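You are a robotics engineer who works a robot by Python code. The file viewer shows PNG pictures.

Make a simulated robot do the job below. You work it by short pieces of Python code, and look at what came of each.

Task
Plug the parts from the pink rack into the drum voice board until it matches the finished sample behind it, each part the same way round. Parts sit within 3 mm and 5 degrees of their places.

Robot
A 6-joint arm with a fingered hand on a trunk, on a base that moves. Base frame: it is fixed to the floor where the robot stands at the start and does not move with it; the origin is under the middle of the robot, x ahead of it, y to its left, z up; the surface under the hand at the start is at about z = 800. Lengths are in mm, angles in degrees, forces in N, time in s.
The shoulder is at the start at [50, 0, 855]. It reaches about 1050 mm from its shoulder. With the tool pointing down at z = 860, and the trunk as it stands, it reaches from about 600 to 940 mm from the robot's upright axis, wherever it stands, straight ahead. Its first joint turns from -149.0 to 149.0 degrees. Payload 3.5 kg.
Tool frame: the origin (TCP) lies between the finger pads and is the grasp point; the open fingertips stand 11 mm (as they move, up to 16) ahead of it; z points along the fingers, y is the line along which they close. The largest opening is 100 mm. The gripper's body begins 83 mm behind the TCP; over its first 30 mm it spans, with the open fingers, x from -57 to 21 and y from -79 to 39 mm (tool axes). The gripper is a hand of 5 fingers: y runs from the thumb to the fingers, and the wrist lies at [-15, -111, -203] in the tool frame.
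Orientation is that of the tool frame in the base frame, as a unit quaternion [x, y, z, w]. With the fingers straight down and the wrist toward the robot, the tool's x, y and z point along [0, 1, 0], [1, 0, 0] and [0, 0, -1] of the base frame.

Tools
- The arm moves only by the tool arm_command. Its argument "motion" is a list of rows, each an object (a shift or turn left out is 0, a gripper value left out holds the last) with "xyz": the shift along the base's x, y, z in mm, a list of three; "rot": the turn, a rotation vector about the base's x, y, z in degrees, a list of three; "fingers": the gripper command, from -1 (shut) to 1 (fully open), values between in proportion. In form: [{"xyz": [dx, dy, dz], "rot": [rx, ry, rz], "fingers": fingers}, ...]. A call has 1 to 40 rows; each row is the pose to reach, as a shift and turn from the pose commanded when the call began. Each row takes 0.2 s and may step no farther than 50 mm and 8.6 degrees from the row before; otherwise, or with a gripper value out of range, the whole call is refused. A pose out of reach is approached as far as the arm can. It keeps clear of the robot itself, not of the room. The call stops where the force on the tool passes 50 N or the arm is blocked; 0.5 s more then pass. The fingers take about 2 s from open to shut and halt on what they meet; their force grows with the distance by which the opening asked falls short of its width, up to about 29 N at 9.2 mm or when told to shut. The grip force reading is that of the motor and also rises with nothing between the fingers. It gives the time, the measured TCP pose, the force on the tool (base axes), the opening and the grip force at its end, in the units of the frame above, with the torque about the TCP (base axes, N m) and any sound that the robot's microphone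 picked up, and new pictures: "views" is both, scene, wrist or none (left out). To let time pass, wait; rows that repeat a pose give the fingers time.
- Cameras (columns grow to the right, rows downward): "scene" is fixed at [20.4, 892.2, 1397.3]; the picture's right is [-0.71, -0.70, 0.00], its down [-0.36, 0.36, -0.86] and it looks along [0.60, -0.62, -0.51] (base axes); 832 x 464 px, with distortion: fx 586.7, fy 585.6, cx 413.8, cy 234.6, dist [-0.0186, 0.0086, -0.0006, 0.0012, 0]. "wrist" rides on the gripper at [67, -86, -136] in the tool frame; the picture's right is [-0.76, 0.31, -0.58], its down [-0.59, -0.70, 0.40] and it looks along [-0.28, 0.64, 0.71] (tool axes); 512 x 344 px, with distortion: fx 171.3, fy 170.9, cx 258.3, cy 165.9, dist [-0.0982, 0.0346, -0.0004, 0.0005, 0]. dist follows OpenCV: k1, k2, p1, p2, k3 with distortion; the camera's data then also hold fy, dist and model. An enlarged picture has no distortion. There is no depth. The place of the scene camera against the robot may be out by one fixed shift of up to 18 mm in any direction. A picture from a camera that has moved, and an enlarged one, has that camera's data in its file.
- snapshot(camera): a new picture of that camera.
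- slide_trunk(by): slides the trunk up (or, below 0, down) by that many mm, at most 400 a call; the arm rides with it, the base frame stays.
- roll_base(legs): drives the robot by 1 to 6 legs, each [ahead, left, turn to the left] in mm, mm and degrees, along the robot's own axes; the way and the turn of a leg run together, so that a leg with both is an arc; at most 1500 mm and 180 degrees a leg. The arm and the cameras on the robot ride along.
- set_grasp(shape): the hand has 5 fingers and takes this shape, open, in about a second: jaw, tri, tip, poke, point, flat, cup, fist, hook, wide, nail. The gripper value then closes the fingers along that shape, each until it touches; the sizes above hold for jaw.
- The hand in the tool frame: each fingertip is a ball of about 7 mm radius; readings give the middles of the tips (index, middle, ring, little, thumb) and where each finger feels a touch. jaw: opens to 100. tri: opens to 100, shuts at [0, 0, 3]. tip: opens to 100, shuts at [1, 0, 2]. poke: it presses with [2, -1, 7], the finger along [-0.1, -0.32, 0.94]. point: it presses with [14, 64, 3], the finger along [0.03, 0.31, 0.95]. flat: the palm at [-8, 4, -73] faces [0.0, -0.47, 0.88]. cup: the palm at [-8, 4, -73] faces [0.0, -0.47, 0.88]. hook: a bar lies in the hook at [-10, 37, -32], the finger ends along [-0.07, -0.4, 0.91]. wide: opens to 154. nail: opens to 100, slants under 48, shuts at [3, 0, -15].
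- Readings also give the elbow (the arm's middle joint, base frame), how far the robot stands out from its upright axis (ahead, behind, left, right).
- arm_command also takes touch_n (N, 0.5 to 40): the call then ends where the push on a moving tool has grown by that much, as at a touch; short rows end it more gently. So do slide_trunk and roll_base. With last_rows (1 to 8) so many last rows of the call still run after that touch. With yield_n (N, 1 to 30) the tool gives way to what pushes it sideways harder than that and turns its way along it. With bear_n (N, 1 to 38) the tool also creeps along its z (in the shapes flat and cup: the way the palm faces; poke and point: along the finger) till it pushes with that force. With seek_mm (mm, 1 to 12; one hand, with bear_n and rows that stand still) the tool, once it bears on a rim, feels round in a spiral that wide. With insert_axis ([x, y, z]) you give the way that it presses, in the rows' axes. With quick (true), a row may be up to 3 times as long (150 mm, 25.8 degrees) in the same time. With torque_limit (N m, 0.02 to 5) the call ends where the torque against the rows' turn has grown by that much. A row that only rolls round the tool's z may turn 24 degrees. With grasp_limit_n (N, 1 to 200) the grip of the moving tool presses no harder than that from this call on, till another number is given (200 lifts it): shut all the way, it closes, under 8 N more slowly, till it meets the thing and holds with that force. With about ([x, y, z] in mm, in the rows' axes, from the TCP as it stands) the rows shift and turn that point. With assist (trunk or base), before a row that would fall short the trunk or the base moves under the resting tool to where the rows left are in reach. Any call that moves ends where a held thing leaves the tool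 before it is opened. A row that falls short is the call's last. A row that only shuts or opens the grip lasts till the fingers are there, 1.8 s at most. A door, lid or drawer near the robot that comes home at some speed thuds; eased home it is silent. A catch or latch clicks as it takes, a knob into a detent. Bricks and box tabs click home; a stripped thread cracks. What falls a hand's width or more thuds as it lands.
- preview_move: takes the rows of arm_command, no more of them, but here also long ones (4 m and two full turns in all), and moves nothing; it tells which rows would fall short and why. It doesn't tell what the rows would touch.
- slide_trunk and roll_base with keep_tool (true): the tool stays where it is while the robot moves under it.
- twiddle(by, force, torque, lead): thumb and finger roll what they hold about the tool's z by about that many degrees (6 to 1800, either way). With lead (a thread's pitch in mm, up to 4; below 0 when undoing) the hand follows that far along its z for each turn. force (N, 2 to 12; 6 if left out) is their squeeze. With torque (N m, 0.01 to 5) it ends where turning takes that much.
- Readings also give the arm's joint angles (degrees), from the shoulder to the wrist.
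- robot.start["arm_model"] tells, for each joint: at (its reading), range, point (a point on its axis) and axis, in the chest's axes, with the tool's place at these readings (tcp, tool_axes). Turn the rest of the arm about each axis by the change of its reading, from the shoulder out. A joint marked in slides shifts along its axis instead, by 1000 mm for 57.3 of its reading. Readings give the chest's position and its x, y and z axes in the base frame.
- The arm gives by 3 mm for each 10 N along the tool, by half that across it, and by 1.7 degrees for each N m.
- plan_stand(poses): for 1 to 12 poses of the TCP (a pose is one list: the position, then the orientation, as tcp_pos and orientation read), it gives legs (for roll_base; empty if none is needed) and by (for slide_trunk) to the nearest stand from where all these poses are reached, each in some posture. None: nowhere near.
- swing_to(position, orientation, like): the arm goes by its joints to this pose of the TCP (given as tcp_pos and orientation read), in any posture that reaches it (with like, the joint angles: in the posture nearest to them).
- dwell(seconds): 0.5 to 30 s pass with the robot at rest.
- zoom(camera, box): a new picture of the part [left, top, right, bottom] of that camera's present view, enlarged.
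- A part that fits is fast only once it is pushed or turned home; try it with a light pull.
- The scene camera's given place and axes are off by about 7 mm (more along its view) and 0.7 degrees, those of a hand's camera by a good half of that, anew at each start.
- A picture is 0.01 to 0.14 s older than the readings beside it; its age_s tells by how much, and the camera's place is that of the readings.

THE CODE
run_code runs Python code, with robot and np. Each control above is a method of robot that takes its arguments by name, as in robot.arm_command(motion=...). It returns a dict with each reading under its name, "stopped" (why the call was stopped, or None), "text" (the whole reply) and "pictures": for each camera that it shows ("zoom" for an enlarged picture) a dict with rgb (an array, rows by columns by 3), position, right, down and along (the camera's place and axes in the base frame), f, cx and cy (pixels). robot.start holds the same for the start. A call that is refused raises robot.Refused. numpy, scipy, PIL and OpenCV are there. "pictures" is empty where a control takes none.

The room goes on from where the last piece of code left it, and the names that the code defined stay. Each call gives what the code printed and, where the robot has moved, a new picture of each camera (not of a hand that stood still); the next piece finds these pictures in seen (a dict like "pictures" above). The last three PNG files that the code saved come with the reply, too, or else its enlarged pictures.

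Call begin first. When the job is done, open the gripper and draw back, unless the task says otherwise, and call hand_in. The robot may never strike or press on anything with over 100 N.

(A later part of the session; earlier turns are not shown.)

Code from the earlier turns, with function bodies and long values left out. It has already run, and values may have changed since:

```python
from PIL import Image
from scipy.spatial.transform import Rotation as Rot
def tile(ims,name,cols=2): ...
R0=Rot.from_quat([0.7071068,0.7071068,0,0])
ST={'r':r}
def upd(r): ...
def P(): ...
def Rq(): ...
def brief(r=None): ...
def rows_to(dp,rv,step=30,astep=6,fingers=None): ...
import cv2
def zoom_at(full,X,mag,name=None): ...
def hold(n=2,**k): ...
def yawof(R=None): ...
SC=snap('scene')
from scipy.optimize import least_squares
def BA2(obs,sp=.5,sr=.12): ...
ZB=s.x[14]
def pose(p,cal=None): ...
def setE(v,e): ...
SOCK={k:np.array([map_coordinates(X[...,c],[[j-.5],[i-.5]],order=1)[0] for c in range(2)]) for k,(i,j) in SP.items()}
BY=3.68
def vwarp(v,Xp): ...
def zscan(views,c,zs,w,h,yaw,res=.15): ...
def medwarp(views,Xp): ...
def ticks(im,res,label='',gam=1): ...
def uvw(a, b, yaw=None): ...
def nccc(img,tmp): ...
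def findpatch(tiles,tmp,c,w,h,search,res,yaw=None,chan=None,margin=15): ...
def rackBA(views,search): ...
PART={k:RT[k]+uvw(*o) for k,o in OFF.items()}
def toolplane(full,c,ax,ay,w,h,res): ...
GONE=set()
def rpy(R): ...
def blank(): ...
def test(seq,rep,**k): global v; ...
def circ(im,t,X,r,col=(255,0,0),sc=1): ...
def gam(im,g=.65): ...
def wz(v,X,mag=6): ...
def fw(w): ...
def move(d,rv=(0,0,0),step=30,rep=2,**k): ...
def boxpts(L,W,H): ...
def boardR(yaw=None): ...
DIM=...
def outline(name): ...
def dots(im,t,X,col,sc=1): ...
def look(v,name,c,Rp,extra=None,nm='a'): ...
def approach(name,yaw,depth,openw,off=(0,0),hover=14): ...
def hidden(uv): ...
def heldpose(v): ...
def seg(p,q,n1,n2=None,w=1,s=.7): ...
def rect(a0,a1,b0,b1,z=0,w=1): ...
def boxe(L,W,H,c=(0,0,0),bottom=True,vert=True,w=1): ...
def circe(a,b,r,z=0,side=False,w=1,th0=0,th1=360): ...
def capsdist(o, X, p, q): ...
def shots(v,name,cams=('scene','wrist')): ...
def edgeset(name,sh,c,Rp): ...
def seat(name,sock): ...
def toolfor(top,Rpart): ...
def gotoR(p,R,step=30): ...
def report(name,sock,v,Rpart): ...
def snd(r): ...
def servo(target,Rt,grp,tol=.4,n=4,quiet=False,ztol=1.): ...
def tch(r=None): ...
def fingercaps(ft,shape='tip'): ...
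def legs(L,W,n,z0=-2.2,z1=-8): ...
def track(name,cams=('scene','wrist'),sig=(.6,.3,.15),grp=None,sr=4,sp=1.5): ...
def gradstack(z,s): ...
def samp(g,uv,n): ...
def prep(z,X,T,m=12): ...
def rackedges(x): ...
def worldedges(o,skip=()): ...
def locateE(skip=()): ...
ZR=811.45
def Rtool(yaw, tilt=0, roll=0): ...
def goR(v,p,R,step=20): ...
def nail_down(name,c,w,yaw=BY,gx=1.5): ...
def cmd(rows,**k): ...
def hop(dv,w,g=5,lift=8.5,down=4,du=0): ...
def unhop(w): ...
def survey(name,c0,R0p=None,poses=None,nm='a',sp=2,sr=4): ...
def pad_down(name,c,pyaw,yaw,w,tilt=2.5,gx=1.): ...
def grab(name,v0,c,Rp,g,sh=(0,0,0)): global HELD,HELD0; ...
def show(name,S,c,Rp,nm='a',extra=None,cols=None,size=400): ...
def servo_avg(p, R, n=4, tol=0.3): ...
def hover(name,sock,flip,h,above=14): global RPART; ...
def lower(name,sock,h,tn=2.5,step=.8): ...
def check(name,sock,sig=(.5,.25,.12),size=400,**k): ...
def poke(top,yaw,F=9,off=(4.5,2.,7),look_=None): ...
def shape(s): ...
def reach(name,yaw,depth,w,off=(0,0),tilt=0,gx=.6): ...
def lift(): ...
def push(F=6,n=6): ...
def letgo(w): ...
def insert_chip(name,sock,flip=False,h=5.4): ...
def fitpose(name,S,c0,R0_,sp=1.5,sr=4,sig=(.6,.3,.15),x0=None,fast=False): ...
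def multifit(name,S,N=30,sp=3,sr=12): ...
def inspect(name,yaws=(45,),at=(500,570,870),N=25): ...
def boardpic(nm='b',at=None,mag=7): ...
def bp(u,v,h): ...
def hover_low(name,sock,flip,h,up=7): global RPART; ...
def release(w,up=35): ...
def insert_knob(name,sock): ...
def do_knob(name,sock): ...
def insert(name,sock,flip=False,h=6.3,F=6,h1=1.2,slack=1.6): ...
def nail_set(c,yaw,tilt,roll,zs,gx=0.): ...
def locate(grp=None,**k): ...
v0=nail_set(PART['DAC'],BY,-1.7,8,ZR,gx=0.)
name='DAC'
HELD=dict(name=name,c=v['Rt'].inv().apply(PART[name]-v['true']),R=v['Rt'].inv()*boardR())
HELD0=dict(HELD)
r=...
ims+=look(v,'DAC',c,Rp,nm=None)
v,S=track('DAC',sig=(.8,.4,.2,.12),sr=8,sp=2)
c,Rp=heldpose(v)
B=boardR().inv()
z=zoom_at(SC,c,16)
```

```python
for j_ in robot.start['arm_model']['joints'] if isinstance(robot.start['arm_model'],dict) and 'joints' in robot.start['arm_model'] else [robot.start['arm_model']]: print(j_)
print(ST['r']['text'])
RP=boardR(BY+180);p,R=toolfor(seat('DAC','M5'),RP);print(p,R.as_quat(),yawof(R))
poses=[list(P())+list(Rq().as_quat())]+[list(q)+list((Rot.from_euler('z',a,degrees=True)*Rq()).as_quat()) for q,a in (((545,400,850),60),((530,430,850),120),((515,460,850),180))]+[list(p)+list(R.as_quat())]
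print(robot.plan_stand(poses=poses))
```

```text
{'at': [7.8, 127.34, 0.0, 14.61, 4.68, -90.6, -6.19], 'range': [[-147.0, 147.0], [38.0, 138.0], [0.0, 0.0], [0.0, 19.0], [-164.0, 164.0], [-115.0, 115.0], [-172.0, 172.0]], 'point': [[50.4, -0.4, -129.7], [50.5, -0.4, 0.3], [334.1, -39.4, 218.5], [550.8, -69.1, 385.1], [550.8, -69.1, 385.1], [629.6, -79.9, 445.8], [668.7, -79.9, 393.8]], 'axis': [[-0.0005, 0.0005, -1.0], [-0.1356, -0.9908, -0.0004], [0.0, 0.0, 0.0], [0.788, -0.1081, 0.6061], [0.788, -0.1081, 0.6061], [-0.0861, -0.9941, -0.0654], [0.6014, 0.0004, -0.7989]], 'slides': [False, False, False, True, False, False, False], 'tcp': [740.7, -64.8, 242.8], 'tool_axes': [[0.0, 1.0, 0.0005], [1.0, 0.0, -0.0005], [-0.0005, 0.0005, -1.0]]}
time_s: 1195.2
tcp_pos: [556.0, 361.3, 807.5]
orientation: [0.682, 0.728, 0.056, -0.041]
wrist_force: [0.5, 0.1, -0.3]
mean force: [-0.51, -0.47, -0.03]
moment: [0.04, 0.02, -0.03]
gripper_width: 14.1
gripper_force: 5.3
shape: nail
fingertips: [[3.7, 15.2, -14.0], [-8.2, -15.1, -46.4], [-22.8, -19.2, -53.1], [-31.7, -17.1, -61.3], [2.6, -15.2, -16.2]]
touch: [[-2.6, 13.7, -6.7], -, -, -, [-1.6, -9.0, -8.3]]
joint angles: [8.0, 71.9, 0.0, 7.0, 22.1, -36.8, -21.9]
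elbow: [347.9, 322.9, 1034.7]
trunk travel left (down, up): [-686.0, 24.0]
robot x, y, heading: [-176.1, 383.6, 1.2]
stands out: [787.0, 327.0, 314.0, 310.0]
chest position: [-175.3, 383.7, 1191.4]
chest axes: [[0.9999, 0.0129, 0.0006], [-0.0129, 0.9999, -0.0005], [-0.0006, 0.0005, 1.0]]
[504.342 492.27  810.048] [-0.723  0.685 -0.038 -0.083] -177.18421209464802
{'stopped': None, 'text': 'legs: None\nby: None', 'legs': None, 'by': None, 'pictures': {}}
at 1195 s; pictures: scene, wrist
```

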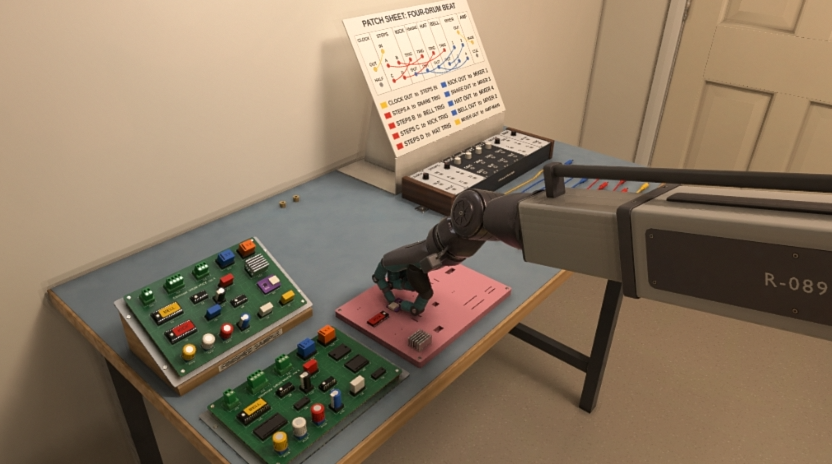

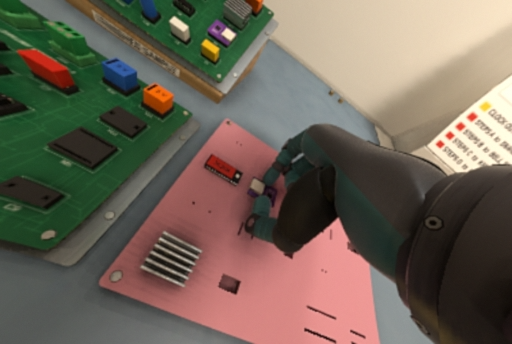

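```python
AM=robot.start['arm_model'];Q0=np.array(AM['at']);AP=np.array(AM['point']);AA=np.array(AM['axis']);RNG=np.array(AM['range'])
def fk(q):
    p=np.array(AM['tcp'],float);R=Rot.from_matrix(np.array(AM['tool_axes']).T);pts=[]
    for j in range(6,-1,-1):
        d=q[j]-Q0[j]
        if j==2: continue
        if AM['slides'][j]: p=p+AA[j]*d*1000/57.3
        else:
            Q=Rot.from_rotvec(AA[j]/np.linalg.norm(AA[j])*d,degrees=True);p=AP[j]+Q.apply(p-AP[j]);R=Q*R
    return p,R
def ikq(p,R,base,q0):
    bx,by,hd,cz=base;C=Rot.from_euler('z',hd,degrees=True);pc=C.inv().apply(np.array(p)-[bx,by,cz]);Rc=C.inv()*R
    idx=[0,1,3,4,5,6]
    def f(x):
        q=np.zeros(7);q[idx]=x;a,b=fk(q);return np.r_[a-pc,3*(b*Rc.inv()).as_rotvec(degrees=True)]
    s=least_squares(f,np.array(q0)[idx]);q=np.zeros(7);q[idx]=s.x;return q,np.linalg.norm(s.fun)
qn=np.array(ST['r']['joint angles']);print(ikq(P(),Rq(),(-175.3,383.7,.74,1191.4),qn))
Rn=Rq()
for base in [(-175,384,.7,1191),(-100,384,.7,1191),(-50,384,0,1191),(-50,200,0,1191),(-50,50,0,1191),(-50,-50,0,1191),(-50,700,0,1191)]:
  for sg in (1,-1):
    q=ikq(P(),Rn,base,qn)[0];out=[q.round()[[0,1,3,4,5,6]].tolist()]
    for a in range(10,181,10):
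        pp=P()+(p-P())*a/180;q,e=ikq(pp,Rot.from_euler('z',a*sg,degrees=True)*Rn,base,q)
        if a in (120,150,180): out.append(q.round()[[0,1,3,4,5,6]].tolist())
    print(base,sg,out)
```

```text
(array([  8.021,  71.826,   0.   ,   7.004,  22.088, -36.603, -22.055]), np.float64(8.893602537761052e-14))
(-175, 384, 0.7, 1191) 1 [[8.0, 72.0, 7.0, 22.0, -37.0, -22.0], [1.0, 76.0, 17.0, 28.0, -104.0, -122.0], [-5.0, 76.0, 18.0, 15.0, -113.0, -144.0], [-11.0, 76.0, 17.0, -1.0, -115.0, -169.0]]
(-175, 384, 0.7, 1191) -1 [[8.0, 72.0, 7.0, 22.0, -37.0, -22.0], [-15.0, 75.0, 13.0, -33.0, -97.0, 137.0], [-14.0, 76.0, 16.0, -19.0, -110.0, 163.0], [-11.0, 76.0, 17.0, -1.0, -115.0, 191.0]]
(-100, 384, 0.7, 1191) 1 [[9.0, 69.0, 3.0, 24.0, -35.0, -25.0], [1.0, 75.0, 12.0, 28.0, -103.0, -123.0], [-5.0, 75.0, 13.0, 15.0, -111.0, -144.0], [-13.0, 75.0, 13.0, -0.0, -114.0, -168.0]]
(-100, 384, 0.7, 1191) -1 [[9.0, 69.0, 3.0, 24.0, -35.0, -25.0], [-17.0, 73.0, 9.0, -32.0, -97.0, 140.0], [-16.0, 74.0, 12.0, -18.0, -109.0, 165.0], [-13.0, 75.0, 13.0, -0.0, -114.0, 192.0]]
(-50, 384, 0, 1191) 1 [[9.0, 67.0, 0.0, 26.0, -33.0, -28.0], [1.0, 73.0, 10.0, 27.0, -102.0, -123.0], [-7.0, 74.0, 11.0, 15.0, -110.0, -144.0], [-14.0, 74.0, 11.0, 1.0, -113.0, -167.0]]
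(-50, 384, 0, 1191) -1 [[9.0, 67.0, 0.0, 26.0, -33.0, -28.0], [-19.0, 72.0, 7.0, -31.0, -96.0, 142.0], [-18.0, 73.0, 9.0, -17.0, -109.0, 166.0], [-14.0, 74.0, 11.0, 1.0, -113.0, 193.0]]
(-50, 200, 0, 1191) 1 [[-14.0, 68.0, 1.0, -1.0, -28.0, 14.0], [-16.0, 74.0, 11.0, 34.0, -94.0, -109.0], [-22.0, 75.0, 13.0, 24.0, -106.0, -129.0], [-29.0, 75.0, 14.0, 11.0, -113.0, -151.0]]
(-50, 200, 0, 1191) -1 [[-14.0, 68.0, 1.0, -1.0, -28.0, 14.0], [-35.0, 74.0, 11.0, -24.0, -105.0, 154.0], [-32.0, 75.0, 14.0, -8.0, -113.0, 181.0], [-29.0, 75.0, 14.0, 11.0, -113.0, 209.0]]
(-50, 50, 0, 1191) 1 [[-31.0, 70.0, 4.0, -20.0, -34.0, 42.0], [-28.0, 75.0, 14.0, 37.0, -88.0, -99.0], [-33.0, 76.0, 17.0, 29.0, -102.0, -119.0], [-39.0, 77.0, 19.0, 17.0, -112.0, -141.0]]
(-50, 50, 0, 1191) -1 [[-31.0, 70.0, 4.0, -20.0, -34.0, 42.0], [-44.0, 76.0, 17.0, -19.0, -110.0, 162.0], [-42.0, 77.0, 19.0, -1.0, -116.0, 190.0], [-39.0, 77.0, 19.0, 17.0, -112.0, 219.0]]
(-50, -50, 0, 1191) 1 [[-39.0, 72.0, 7.0, -26.0, -39.0, 54.0], [-34.0, 76.0, 17.0, 39.0, -85.0, -93.0], [-39.0, 77.0, 20.0, 32.0, -100.0, -113.0], [-44.0, 78.0, 23.0, 20.0, -112.0, -136.0]]
(-50, -50, 0, 1191) -1 [[-39.0, 72.0, 7.0, -26.0, -39.0, 54.0], [-49.0, 77.0, 21.0, -16.0, -113.0, 167.0], [-47.0, 78.0, 23.0, 2.0, -117.0, 196.0], [-44.0, 78.0, 23.0, 20.0, -112.0, 224.0]]
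(-50, 700, 0, 1191) 1 [[41.0, 72.0, 8.0, 39.0, -54.0, -61.0], [28.0, 75.0, 14.0, 13.0, -112.0, -148.0], [21.0, 75.0, 13.0, -3.0, -114.0, -172.0], [14.0, 74.0, 11.0, -18.0, -109.0, -196.0]]
(-50, 700, 0, 1191) -1 [[41.0, 72.0, 8.0, 39.0, -54.0, -61.0], [13.0, 71.0, 6.0, -40.0, -77.0, 117.0], [12.0, 73.0, 8.0, -32.0, -96.0, 140.0], [14.0, 74.0, 11.0, -18.0, -109.0, 164.0]]
at 1195 s; pictures: none, as the robot has not moved
```

```python
def rowsturn(p1,R1,n=12,zup=35):
    rows=[{'xyz':[0,0,zup]}];p0=P();R0_=Rq()
    Rz=Rot.from_euler('z',180,degrees=True);res=(R1*(Rz*R0_).inv()).as_rotvec()
    for i in range(1,n+1):
        f=i/n;Q=Rot.from_rotvec(res*f)*Rot.from_euler('z',180*f,degrees=True)
        rv=Q.as_rotvec(degrees=True)
        if rv[2]<0 and f>.5: rv=rv/np.linalg.norm(rv)*(np.linalg.norm(rv)-360)
        rows.append({'xyz':((p1-p0)*f+[0,0,zup]).tolist(),'rot':rv.tolist()})
    rows.append({'xyz':(p1-p0).tolist(),'rot':rows[-1]['rot']})
    return rows
rows=rowsturn(p,R);print(rows[-2:])
print(robot.preview_move(motion=rows)['text'])
print(robot.plan_stand(poses=[list(p)+list(R.as_quat())]))
print(robot.plan_stand(poses=[list(p+[0,0,25])+list(R.as_quat()),list(p)+list(R.as_quat())]))
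for base in [(-175,384,.7,1191),(-175,384,.7,1214),(-100,384,.7,1214),(-50,384,.7,1214),(-50,250,.7,1214),(-50,150,.7,1214)]:
    for dz in (0,25): print(base,dz,ikq(p+[0,0,dz],R,base,[-11,76,0,17,-1,-114,-169])[0].round(1))
```

```text
[{'xyz': [-51.65846631320278, 130.97044047801108, 37.54825255142225], 'rot': [3.577372771970049, 3.2017497428127877, 179.20423001332145]}, {'xyz': [-51.65846631320278, 130.97044047801108, 2.5482525514222516], 'rot': [3.577372771970049, 3.2017497428127877, 179.20423001332145]}]
would fall short: row 11, 12, 13, 14 (row 11: joint 5 at its end (1 is at the shoulder); short by 2.0 mm and 3.0 degrees; no clear posture reaches the last pose from here; it does with the base 100.0 mm ahead and 0.0 to the left; it does with the tool turned by [1.0, -15.0, 3.0] degrees about the base axes; with assist the robot looks for a place from which the rows are in reach)
fingertips at the last pose, as now bent (base frame): [[490.0, 491.0, 825.0], [521.0, 509.0, 853.0], [524.0, 525.0, 857.0], [522.0, 535.0, 863.0], [520.0, 494.0, 825.0]]
{'stopped': None, 'text': 'legs: [[150.0, 0.0, 0.0]]\nby: 0.0', 'legs': [[150.0, 0.0, 0.0]], 'by': 0.0, 'pictures': {}}
{'stopped': None, 'text': 'legs: [[225.0, 0.0, 0.0]]\nby: 0.0', 'legs': [[225.0, 0.0, 0.0]], 'by': 0.0, 'pictures': {}}
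(-175, 384, 0.7, 1191) 0 [ -11.6   76.     0.    17.9   -1.7 -117.8 -167.8]
(-175, 384, 0.7, 1191) 25 [ -11.6   77.8    0.    17.5   -1.7 -119.6 -167.8]
(-175, 384, 0.7, 1214) 0 [ -11.6   74.4    0.    18.2   -1.7 -116.2 -167.7]
(-175, 384, 0.7, 1214) 25 [ -11.6   76.1    0.    17.8   -1.7 -118.  -167.8]
(-100, 384, 0.7, 1214) 0 [ -12.9   72.8    0.    14.2   -0.7 -114.7 -166.3]
(-100, 384, 0.7, 1214) 25 [ -12.9   74.7    0.    13.8   -0.7 -116.6 -166.3]
(-50, 384, 0.7, 1214) 0 [ -13.9   71.6    0.    11.5    0.1 -113.5 -165.2]
(-50, 384, 0.7, 1214) 25 [ -13.9   73.7    0.    11.1    0.1 -115.5 -165.2]
(-50, 250, 0.7, 1214) 0 [ -24.7   72.8    0.    14.1    7.9 -113.9 -153.9]
(-50, 250, 0.7, 1214) 25 [ -24.7   74.7    0.    13.6    8.  -115.8 -153.6]
(-50, 150, 0.7, 1214) 0 [ -31.7   73.8    0.    16.7   12.9 -113.7 -146.5]
(-50, 150, 0.7, 1214) 25 [ -31.7   75.6    0.    16.3   13.1 -115.5 -146.1]
at 1195 s; pictures: scene, wrist
```

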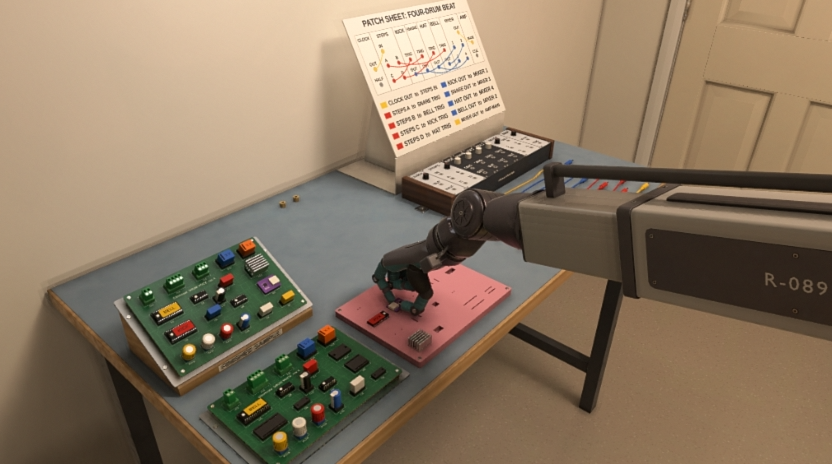

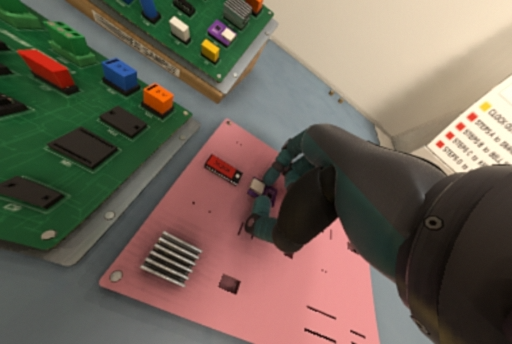

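```python
GONE.add('DAC')
for tl_ in (0,.5,1,3):
    Rr=Rtool(BY+180,tl_,8)
    print(tl_,[ikq(p+[0,0,dz],Rr,(-175.3,383.7,.74,1213),[-11,76,0,17,-1,-114,-169])[0].round(1).tolist() for dz in (0,10,27)])
r=move([0,0,5],step=1,rep=1);print(brief(),tch(),r['fingertips'][0],r['fingertips'][4])
if not tch(): raise RuntimeError('lost')
r=upd(robot.slide_trunk(by=22));print(brief(),tch(),r['fingertips'][0],r['fingertips'][4],r['chest position'])
v,S=track('DAC',sig=(.8,.4,.2,.12),sr=8,sp=2);print(v['n'],v['rms'])
c,Rp=heldpose(v);print(B.apply(c-PART['DAC']),(B*Rp).as_rotvec(degrees=True))
show('DAC',S,HELD['c'],HELD['R'],'a',size=460)
z=zoom_at(SC,c,16);Image.fromarray(gam(z['rgb'],.6)).save('b.png')
```

```text
0 [[-11.4, 74.9, 0.0, 17.3, -1.4, -112.6, -169.0], [-11.4, 75.6, 0.0, 17.1, -1.4, -113.3, -169.0], [-11.4, 76.8, 0.0, 16.9, -1.4, -114.5, -169.0]]
0.5 [[-11.4, 74.9, 0.0, 17.2, -1.4, -112.1, -168.9], [-11.4, 75.6, 0.0, 17.0, -1.4, -112.8, -168.9], [-11.4, 76.8, 0.0, 16.8, -1.4, -114.0, -169.0]]
1 [[-11.4, 74.9, 0.0, 17.1, -1.5, -111.6, -168.8], [-11.4, 75.6, 0.0, 16.9, -1.5, -112.3, -168.9], [-11.4, 76.9, 0.0, 16.7, -1.5, -113.6, -168.9]]
3 [[-11.5, 75.0, 0.0, 16.6, -1.6, -109.8, -168.6], [-11.5, 75.8, 0.0, 16.5, -1.7, -110.5, -168.7], [-11.5, 77.0, 0.0, 16.2, -1.7, -111.7, -168.7]]
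t=1196.6 p=[556.3, 360.9, 811.0] rpy=[7.82, -1.47, 3.64] F=[0.8, -0.5, 1.3] w=14.1 gf=5.2 stop=None ['touch: [[-1.6, 13.2, -6.7], -, -, -, [-1.6, -8.9, -8.0]]'] [3.7, 15.2, -14.0] [2.3, -14.7, -14.9]
t=1197.6 p=[556.8, 361.5, 835.2] rpy=[7.82, -1.47, 3.64] F=[0.6, -0.1, -0.5] w=14.1 gf=5.7 stop=None ['touch: [[-1.8, 12.8, -7.2], -, -, -, [-0.3, -9.2, -8.0]]'] [3.7, 15.2, -14.0] [2.3, -14.7, -14.9] [-175.4, 382.5, 1213.0]
c [ 1.15  1.54 -8.06] r [-1.1 -2.8  0.1] -889 w 14.1 5.7 [3.7, 15.2, -14.0] [2.3, -14.7, -14.9] ['touch: [[-1.8, 12.8, -7.2], -, -, -, [-0.3, -9.2, -8.0]]']
8 0.0721771969347742
[-0.908  0.218 28.699] [-1.041 -2.656  0.146]
at 1198 s; pictures: scene, wrist, a.png, b.png
```

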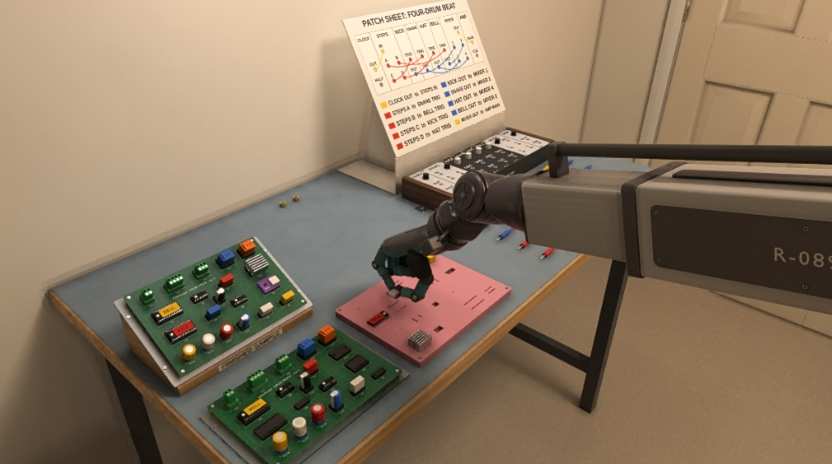

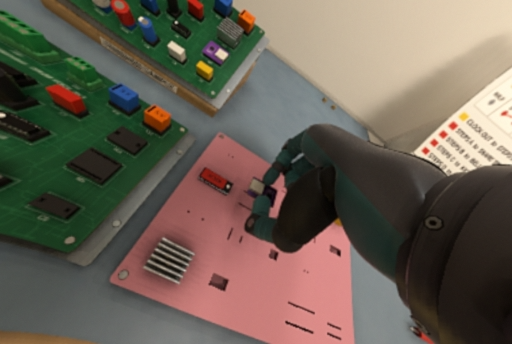

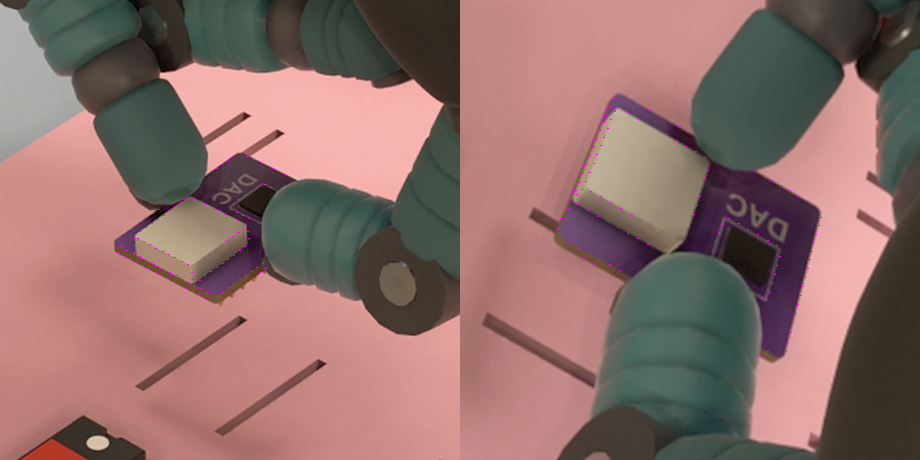

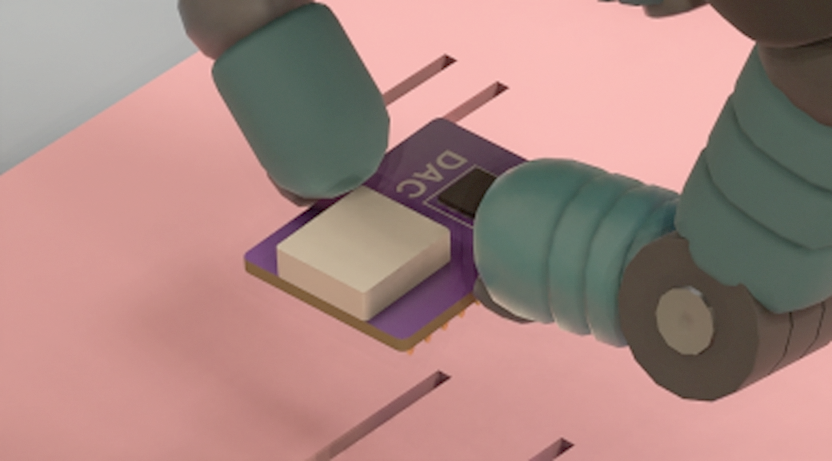

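```python
def turnrows(p1,y0,y1,t0,t1,r0,r1,n):
    p0=P();Rs=Rq();rows=[];base=Rtool(y0,t0,r0)
    for i in range(1,n+1):
        f=i/n;f=f*f*(3-2*f)*.35+f*.65
        Q=Rtool(y0+(y1-y0)*f,t0+(t1-t0)*f,r0+(r1-r0)*f)*base.inv()
        rows.append({'xyz':((np.array(p1)-p0)*f).tolist(),'rot':Q.as_rotvec(degrees=True).tolist()})
    return rows
Rr=Rtool(BY+180,2.5,8);pe=np.r_[(seat('DAC','M5')-Rr.apply(HELD['c']))[:2],835]
pm=(P()+pe)/2
rows=turnrows(pm,3.64,93.7,-1.47,.5,7.82,8,15);print(robot.preview_move(motion=rows)['text'][:100])
r=cmd(rows);print(brief(),tch(),r['joint angles'])
if not tch() or r['stopped']: raise RuntimeError('lost')
rows=turnrows(pe,yawof(),BY+180,.5,2.5,8,8,15);t_=robot.preview_move(motion=rows)['text'];print(t_[:200])
if 'short:' in t_[:20]: raise RuntimeError('short')
r=cmd(rows+rows[-1:]*2);print(brief(),tch(),r['joint angles'],r['chest position'])
v,S=track('DAC',sig=(.8,.4,.2,.12),sr=8,sp=2,grp='board');print(v['n'],v['rms'],v['true'],P())
RPART=boardR(BY+180);report('DAC','M5',v,RPART)
show('DAC',S,HELD['c'],HELD['R'],'a',size=460)
```

```text
every row is in reach
fingertips at the last pose, as now bent (base frame): [[528.0, 442.0, 848.0],
t=1201.1 p=[530.6, 426.7, 834.0] rpy=[8.3, 0.97, 94.09] F=[-1.0, 1.0, -0.1] w=14.0 gf=5.0 stop=None ['touch: [[-1.8, 12.4, -6.7], -, -, -, [-2.0, -8.6, -8.6]]'] [5.7, 75.8, 0.0, 14.4, 34.4, -90.3, -100.5]
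every row is in reach
fingertips at the last pose, as now bent (base frame): [[489.0, 491.0, 849.0], [516.0, 508.0, 880.0], [519.0, 524.0, 885.0], [516.0, 534.0, 892.0], [519.0, 493.0, 851.0]]
t=1204.6 p=[503.6, 493.2, 834.6] rpy=[8.12, 2.75, -176.39] F=[0.3, -0.4, -0.4] w=14.2 gf=5.0 stop=None ['touch: [[-1.2, 11.8, -8.3], -, -, -, [0.4, -10.1, -7.2]]'] [-11.5, 76.8, 0.0, 16.3, -1.6, -111.8, -168.6] [-175.2, 383.0, 1213.0]
c [ 1.19  0.95 -6.97] r [ 5.  -9.7 -3.4] -498 w 14.2 5.0 [3.5, 14.4, -14.9] [3.0, -16.6, -15.5] ['touch: [[-1.2, 11.8, -8.3], -, -, -, [0.4, -10.1, -7.2]]']
12 0.0144843947492177 [504.961 490.044 834.431] [503.6 493.2 834.6]
top off [ 3.04  0.5  23.07] pins off [2.28 0.47] rot [-0.6  9.5 -3. ] F [0.3, -0.4, -0.4] w 14.2 None
at 1205 s; pictures: scene, wrist, a.png
```

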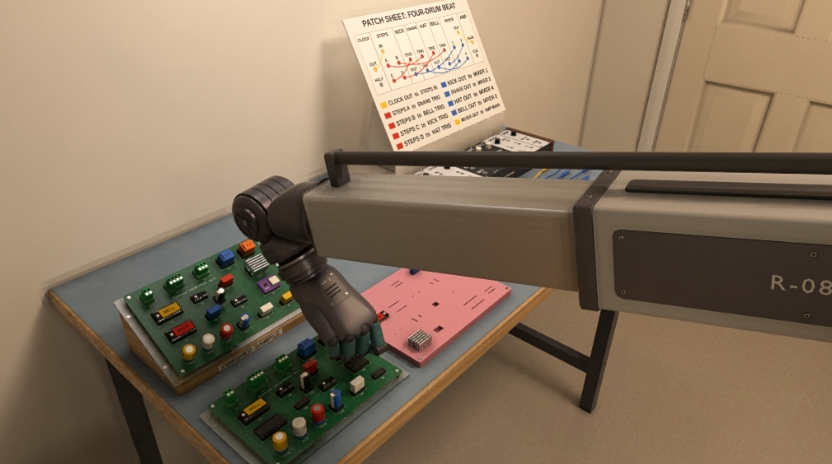

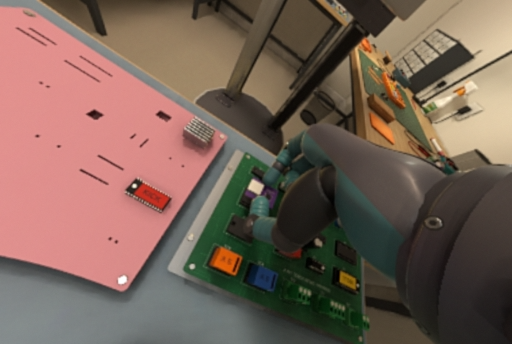

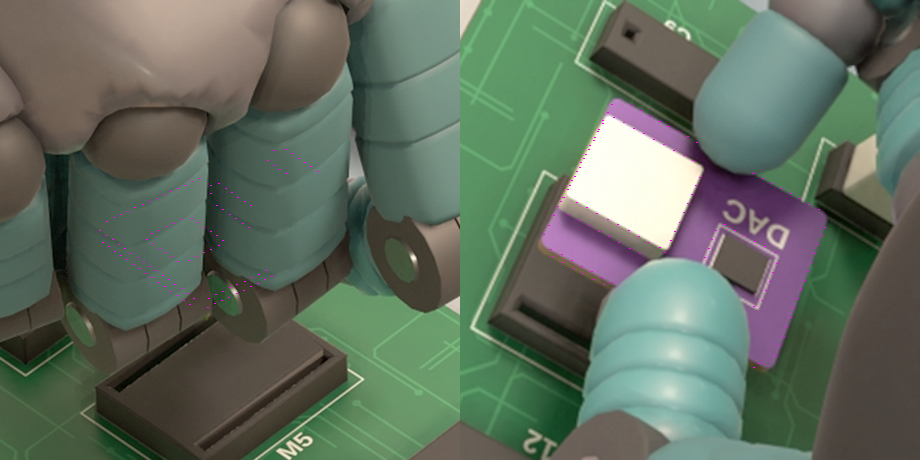

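```python
Sw=[S[1]];cprev=np.array([1.15,1.54,-8.06]);Rprev=HELD0['R']*Rot.from_rotvec([-1.1,-2.8,.1],degrees=True)
for x0 in ([0,0,0,0,0,0],[0,0,0,0,-6,0],[0,0,1,5,-7,-3],[0,0,-1,-4,-7,0]):
    c,Rp,x,fn=fitpose('DAC',Sw,cprev,Rprev,sp=1.,sr=8,sig=(.5,.25,.12,.08),x0=x0);print(c.round(2),(HELD0['R'].inv()*Rp).as_rotvec(degrees=True).round(1),round(fn))
    if x0[4]==0 or fn<best_[0]: best_=(fn,c,Rp)
HELD['c'],HELD['R']=best_[1:]
report('DAC','M5',v,RPART)
z=wz(v,heldpose(v)[0],9);sh=dict(S[1]);sh['z']=z;sh.pop('G',None)
im=cv2.resize(z['rgb'],None,fx=2,fy=2,interpolation=cv2.INTER_CUBIC);dots(im,z,v['true']+v['Rt'].apply(HELD['c']+HELD['R'].apply(edgeset('DAC',sh,HELD['c'],HELD['R'])[::2,:3])),(255,0,0),2);Image.fromarray(im).save('a.png')
z=zoom_at(SC,np.r_[SOCK['M5'],ZB+20],5);Image.fromarray(gam(z['rgb'],.7)).save('b.png')
print({k:SOCK[k] for k in ('C17','C8','C7','U4','K11','K10')})
```

```text
[ 1.55  1.69 -7.84] [-5.  -9.1 -4.8] -342
[ 1.85  0.03 -8.23] [ 4.3 -9.  -3.3] -465
[ 1.85  0.02 -8.24] [ 4.3 -9.  -3.3] -465
[ 1.55  1.69 -7.83] [-5.  -9.1 -4.8] -342
top off [ 3.52  1.36 24.46] pins off [2.82 1.39] rot [ 0.1  8.8 -3. ] F [0.3, -0.4, -0.4] w 14.2 None
{'C17': array([515.096, 570.191]), 'C8': array([464.586, 524.65 ]), 'C7': array([533.605, 549.122]), 'U4': array([499.508, 547.047]), 'K11': array([571.626, 491.055]), 'K10': array([569.227, 529.199])}
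at 1205 s; pictures: a.png, b.png
```

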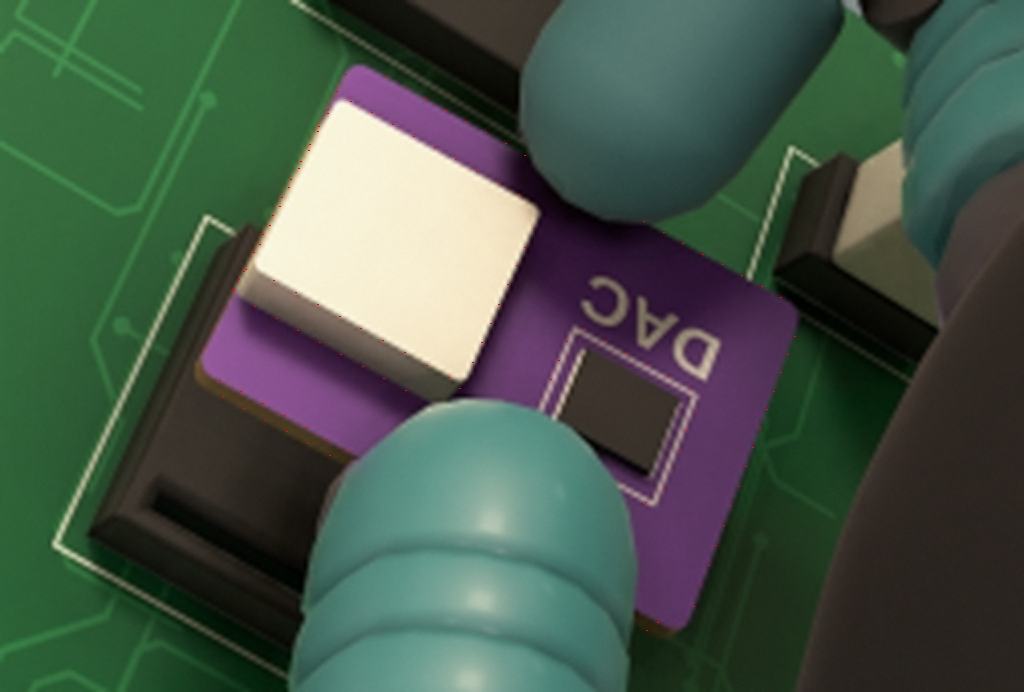

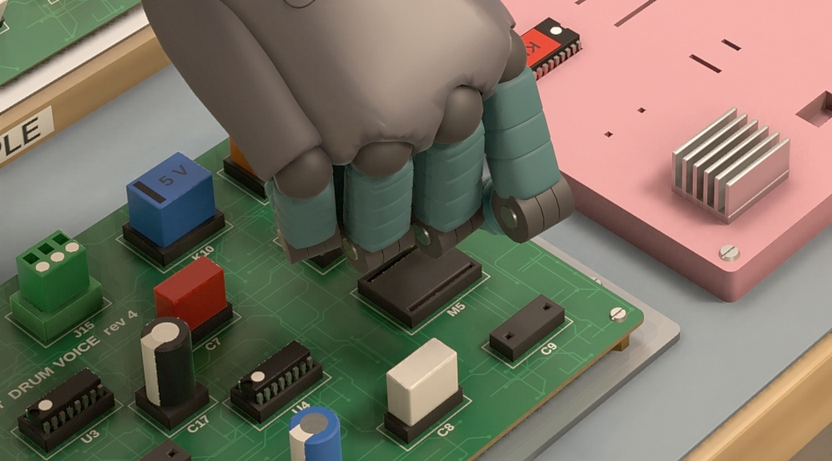

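```python
for h in (20,8,1):
    p,R=toolfor(seat('DAC','M5')+[0,0,h],RPART)
    # in the readings' terms
    Rr=R*v['Rt'].inv()*Rq();pr=p-v['true']+P()
    print(h,p,(R*R0.inv()).as_euler('xyz',degrees=True),ikq(pr,Rr,(-175.2,383,.74,1213),ST['r']['joint angles'])[0].round(1))
print(ikq(P(),Rq(),(-175.2,383,.74,1213),ST['r']['joint angles'])[0].round(1),ST['r']['joint angles'],ST['r']['chest axes'])
```

```text
20 [503.441 492.195 829.961] [  16.902    2.429 -172.997] [ -14.6   75.8    0.    16.6   -9.2 -112.7 -166.3]
8 [503.441 492.195 817.961] [  16.902    2.429 -172.997] [ -14.6   75.     0.    16.8   -9.2 -111.8 -166.2]
1 [503.441 492.195 810.961] [  16.902    2.429 -172.997] [ -14.6   74.5    0.    16.9   -9.1 -111.3 -166.1]
[ -11.6   76.8    0.    16.3   -1.6 -111.8 -168.4] [-11.5, 76.8, 0.0, 16.3, -1.6, -111.8, -168.6] [[0.9999, 0.0129, 0.0003], [-0.0129, 0.9999, -0.001], [-0.0004, 0.001, 1.0]]
at 1205 s; pictures: none, as the robot has not moved
```

```python
def trackW(name,v=None,sp=1.,sr=6):
    v=v or locate('board');Sw=shots(v,name,('wrist',));res=[]
    for x0 in ([0]*6,[0,0,0,0,-4,0],[0,0,0,4,0,0],[0,0,0,-4,0,0]):
        res.append(fitpose(name,Sw,HELD['c'],HELD['R'],sp=sp,sr=sr,sig=(.5,.25,.12,.08),x0=x0))
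    c,Rp,x,fn=min(res,key=lambda a:a[3]);HELD['c']=c;HELD['R']=Rp;ST['v']=v
    print('c',c.round(2),(HELD0['R'].inv()*Rp).as_rotvec(degrees=True).round(1),round(fn),'n',v['n'],round(v['rms'],3),tch())
    return v,Sw
def bigW(name,v,Sw,extra=None,nm='a',mag=9):
    z=wz(v,heldpose(v)[0],mag);sh=dict(Sw[0]);sh['z']=z;sh.pop('G',None)
    im=cv2.resize(gam(z['rgb'],.8),None,fx=2,fy=2,interpolation=cv2.INTER_CUBIC);dots(im,z,v['true']+v['Rt'].apply(HELD['c']+HELD['R'].apply(edgeset(name,sh,HELD['c'],HELD['R'])[::2,:3])),(255,0,0),2)
    if extra is not None: dots(im,z,extra,(255,255,0),2)
    Image.fromarray(im).save(nm+'.png')
p,R=toolfor(seat('DAC','M5')+[0,0,7],RPART)
rows=rows_to(p+[0,0,8]-v['true'],(R*v['Rt'].inv()).as_rotvec(degrees=True),5,3);d=np.array(rows[-1]['xyz'])
rows+=[{'xyz':(d-[0,0,z_]).tolist(),'rot':rows[-1]['rot']} for z_ in (3,6,8,8,8)]
r=cmd(rows);print(brief(),r['joint angles'])
v,Sw=trackW('DAC');report('DAC','M5',v,RPART)
s0=np.r_[SOCK['M5'],ZB+4.5];slots=np.array([s0+uvw(a,b) for a in np.arange(-13,13.1,.5) for b in (-8.6,8.6)])
bigW('DAC',v,Sw,slots)
z=zoom_at(SC,np.r_[SOCK['M5'],ZB+10],8);Image.fromarray(gam(z['rgb'],.7)).save('b.png')
```

```text
t=1206.5 p=[502.9, 495.4, 817.6] rpy=[17.28, 2.52, -172.81] F=[0.1, -0.1, -0.1] w=14.2 gf=5.0 stop=None [-14.5, 74.9, 0.0, 16.8, -9.4, -111.7, -166.3]
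c [ 1.88 -0.23 -8.51] [ 3.3 -9.2 -1.3] -471 n 12 0.017 ['touch: [[-0.8, 11.9, -7.8], -, -, -, [-0.5, -9.4, -6.8]]']
top off [-0.21  0.79  7.39] pins off [-0.21  0.86] rot [ 0.9 -0.1  2.2] F [0.1, -0.1, -0.1] w 14.2 None
at 1207 s; pictures: scene, wrist, a.png, b.png
```

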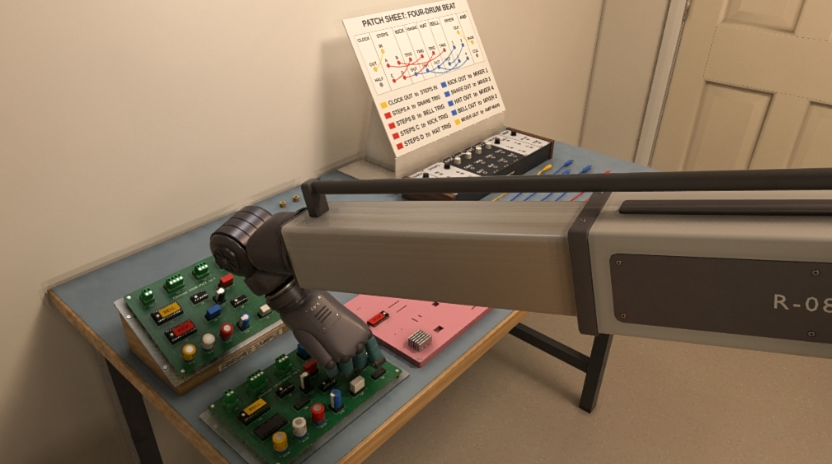

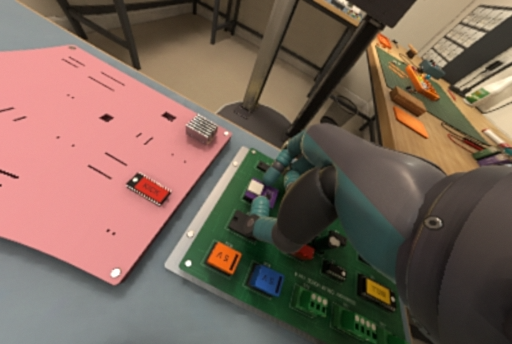

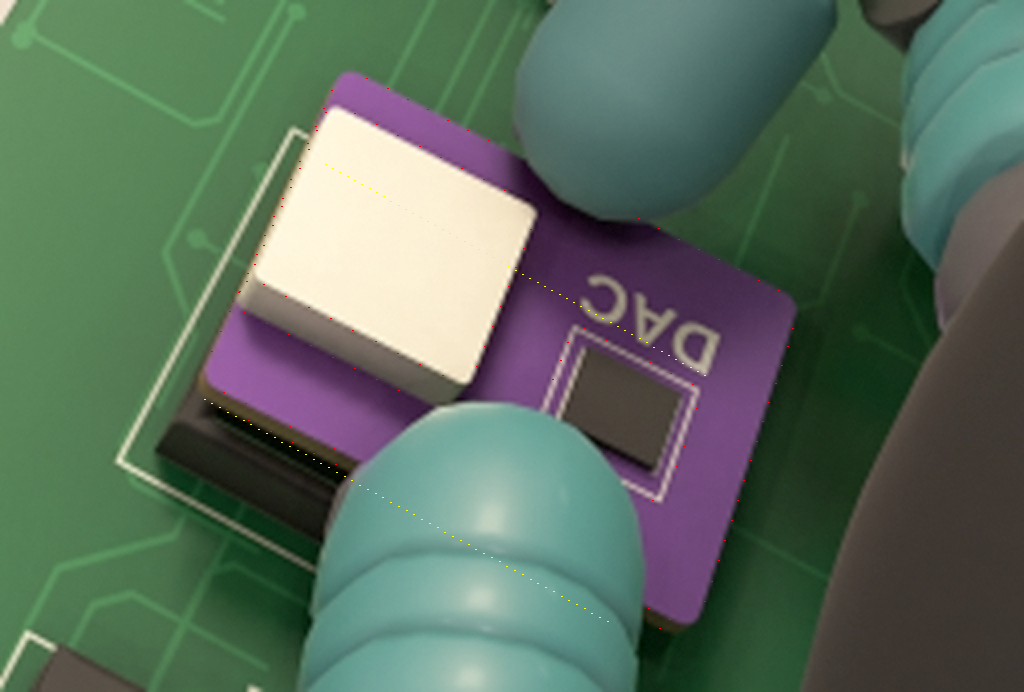

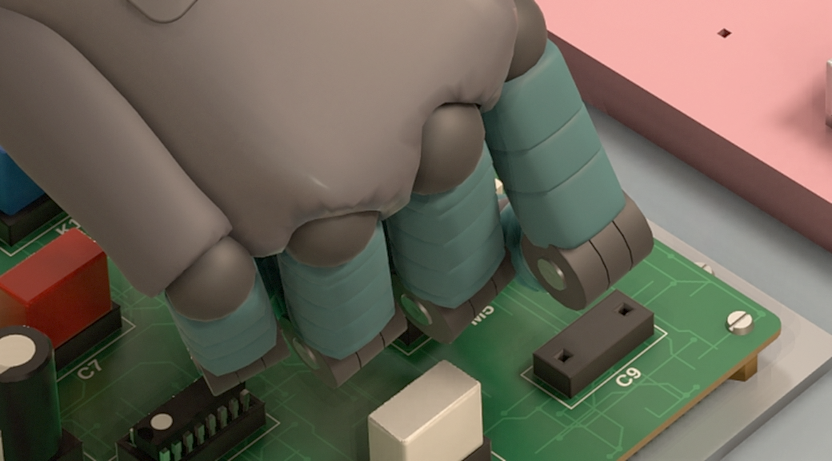

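```python
p,R=toolfor(seat('DAC','M5')+[0,0,5.2],RPART)
v=servo_avg(p,R,n=3);print(ST['r']['joint angles'])
v,Sw=trackW('DAC',v);report('DAC','M5',v,RPART)
bigW('DAC',v,Sw,slots)
```

```text
servo 3 err [ 0.67 -0.43 -0.39] aim err [ 0.22 -0.14 -0.13] [-0.05  0.04 -0.18] n 12
[-14.2, 74.8, 0.0, 17.1, -8.1, -112.6, -164.7]
c [ 1.35  0.94 -8.88] [-0.3 -7.1 -0.8] -548 n 12 0.022 ['touch: [[-1.7, 13.4, -7.3], -, -, -, [-1.4, -8.3, -8.0]]']
top off [-1.05 -1.84  5.76] pins off [-0.89 -1.56] rot [ 3.6 -2.   0.9] F [0.2, 0.4, 1.0] w 14.4 None
at 1210 s; pictures: scene, wrist, a.png
```

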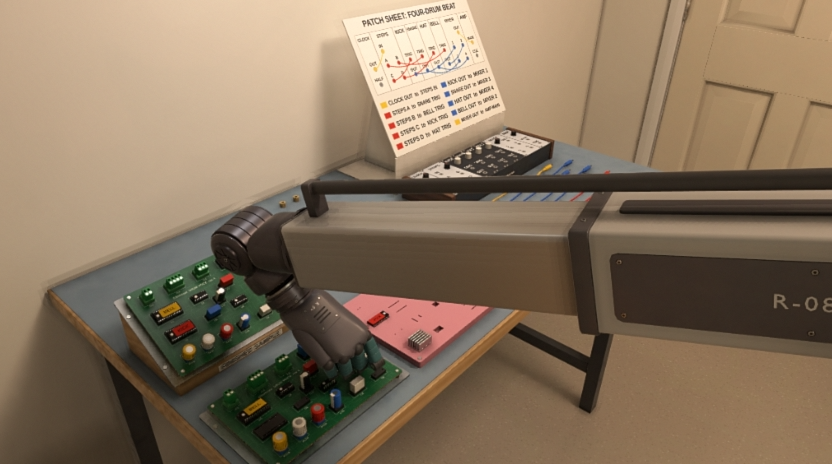

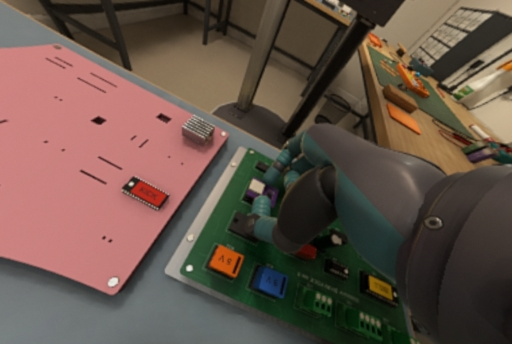

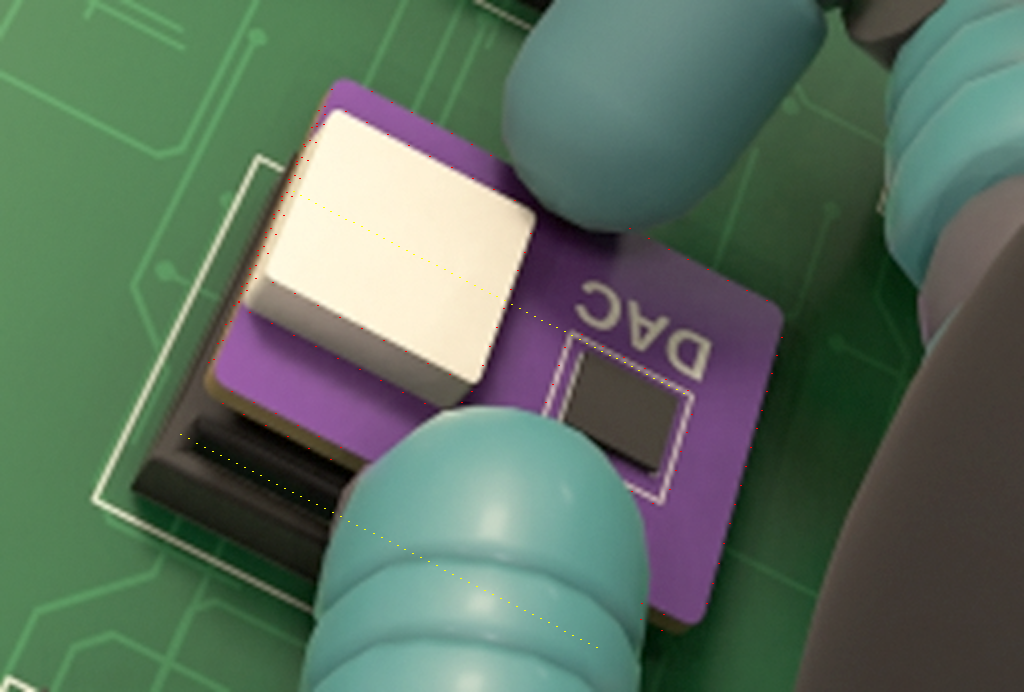

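```python
def pinsoff(name,sock,v):
    c,Rp=heldpose(v);return c+Rp.apply([0,0,-DIM[name][2]-3])-seat(name,sock),c[2]-seat(name,sock)[2],(RPART*Rp.inv()).as_rotvec(degrees=True)
for i in range(3):
    e,h,rv=pinsoff('DAC','M5',v)
    if np.hypot(*e[:2])<.5 and abs(rv[2])<1.2: break
    d=np.r_[-e[:2]*.8,(4.6-h)*.7];rv=rv*[0,.4,.6]
    cmd([{'xyz':(d+[0,0,1.5]).tolist(),'rot':rv.tolist()}]*2+[{'xyz':d.tolist(),'rot':rv.tolist()}]*3)
    v,Sw=trackW('DAC');report('DAC','M5',v,RPART)
bigW('DAC',v,Sw,slots);print(ST['r']['joint angles'])
```

```text
c [ 1.5   0.88 -8.98] [ 0.1 -9.4 -0.4] -458 n 11 0.006 ['touch: [[-1.9, 13.0, -7.0], -, -, -, [-1.7, -8.8, -7.2]]']
top off [ 0.19 -0.26  5.96] pins off [ 0.17 -0.12] rot [1.7 0.3 0.8] F [0.1, 0.1, 2.8] w 14.9 None
[-13.9, 74.7, 0.0, 17.4, -7.7, -114.0, -164.8]
at 1211 s; pictures: scene, wrist, a.png
```

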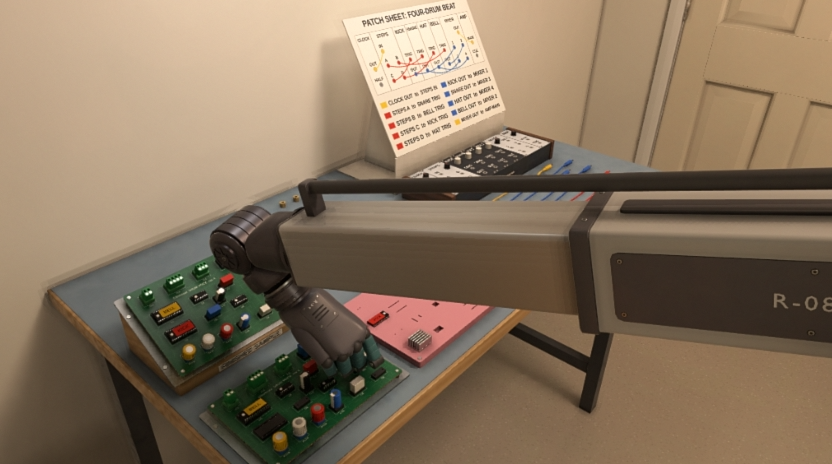

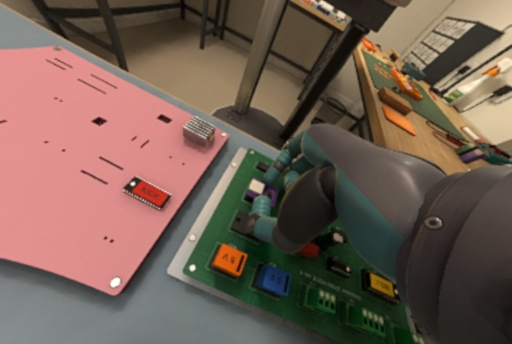

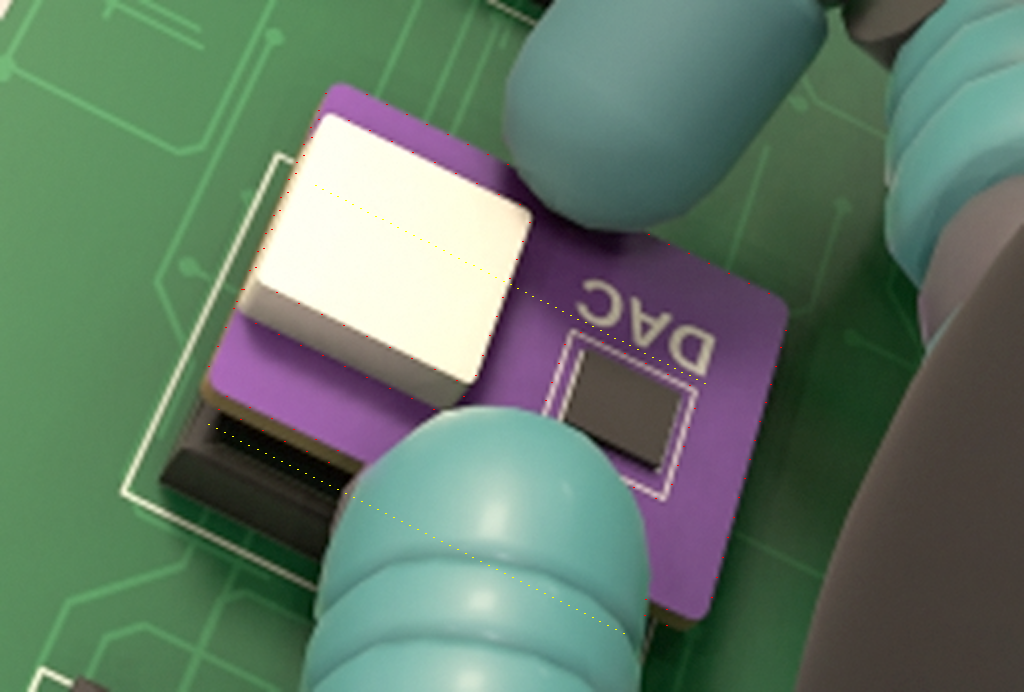

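```python
r=upd(robot.dwell(seconds=.5));print(r['text'])
z=zoom_at(SC,np.r_[SOCK['M5']+[5,20],ZB+15],6);Image.fromarray(gam(z['rgb'],.6)).save('b.png')
z=wz(v,np.r_[SOCK['H12'],ZB+8],4);Image.fromarray(gam(z['rgb'],.6)).resize((1024,688)).save('a.png')
```

```text
time_s: 1211.1
tcp_pos: [503.9, 494.2, 816.2]
orientation: [0.726, -0.672, 0.109, 0.098]
wrist_force: [-0.8, -0.5, 1.4]
mean force: [-0.32, -0.3, 2.36]
moment: [0.01, 0.0, 0.03]
gripper_width: 14.9
gripper_force: 4.6
shape: nail
fingertips: [[3.1, 15.2, -14.4], [-8.2, -15.1, -46.4], [-22.8, -19.2, -53.1], [-31.7, -17.1, -61.3], [2.0, -15.6, -15.0]]
touch: [[-1.8, 12.7, -7.9], -, -, -, [-1.1, -8.9, -7.9]]
joint angles: [-13.9, 74.7, 0.0, 17.4, -7.7, -114.0, -164.8]
elbow: [513.0, 550.2, 1033.5]
trunk travel left (down, up): [-708.0, 2.0]
robot x, y, heading: [-176.1, 383.6, 1.2]
stands out: [844.0, 327.0, 315.0, 310.0]
chest position: [-173.9, 383.2, 1213.4]
chest axes: [[0.9999, 0.0129, 0.0006], [-0.0129, 0.9999, -0.001], [-0.0006, 0.001, 1.0]]
at 1211 s; pictures: scene, wrist, b.png, a.png
```

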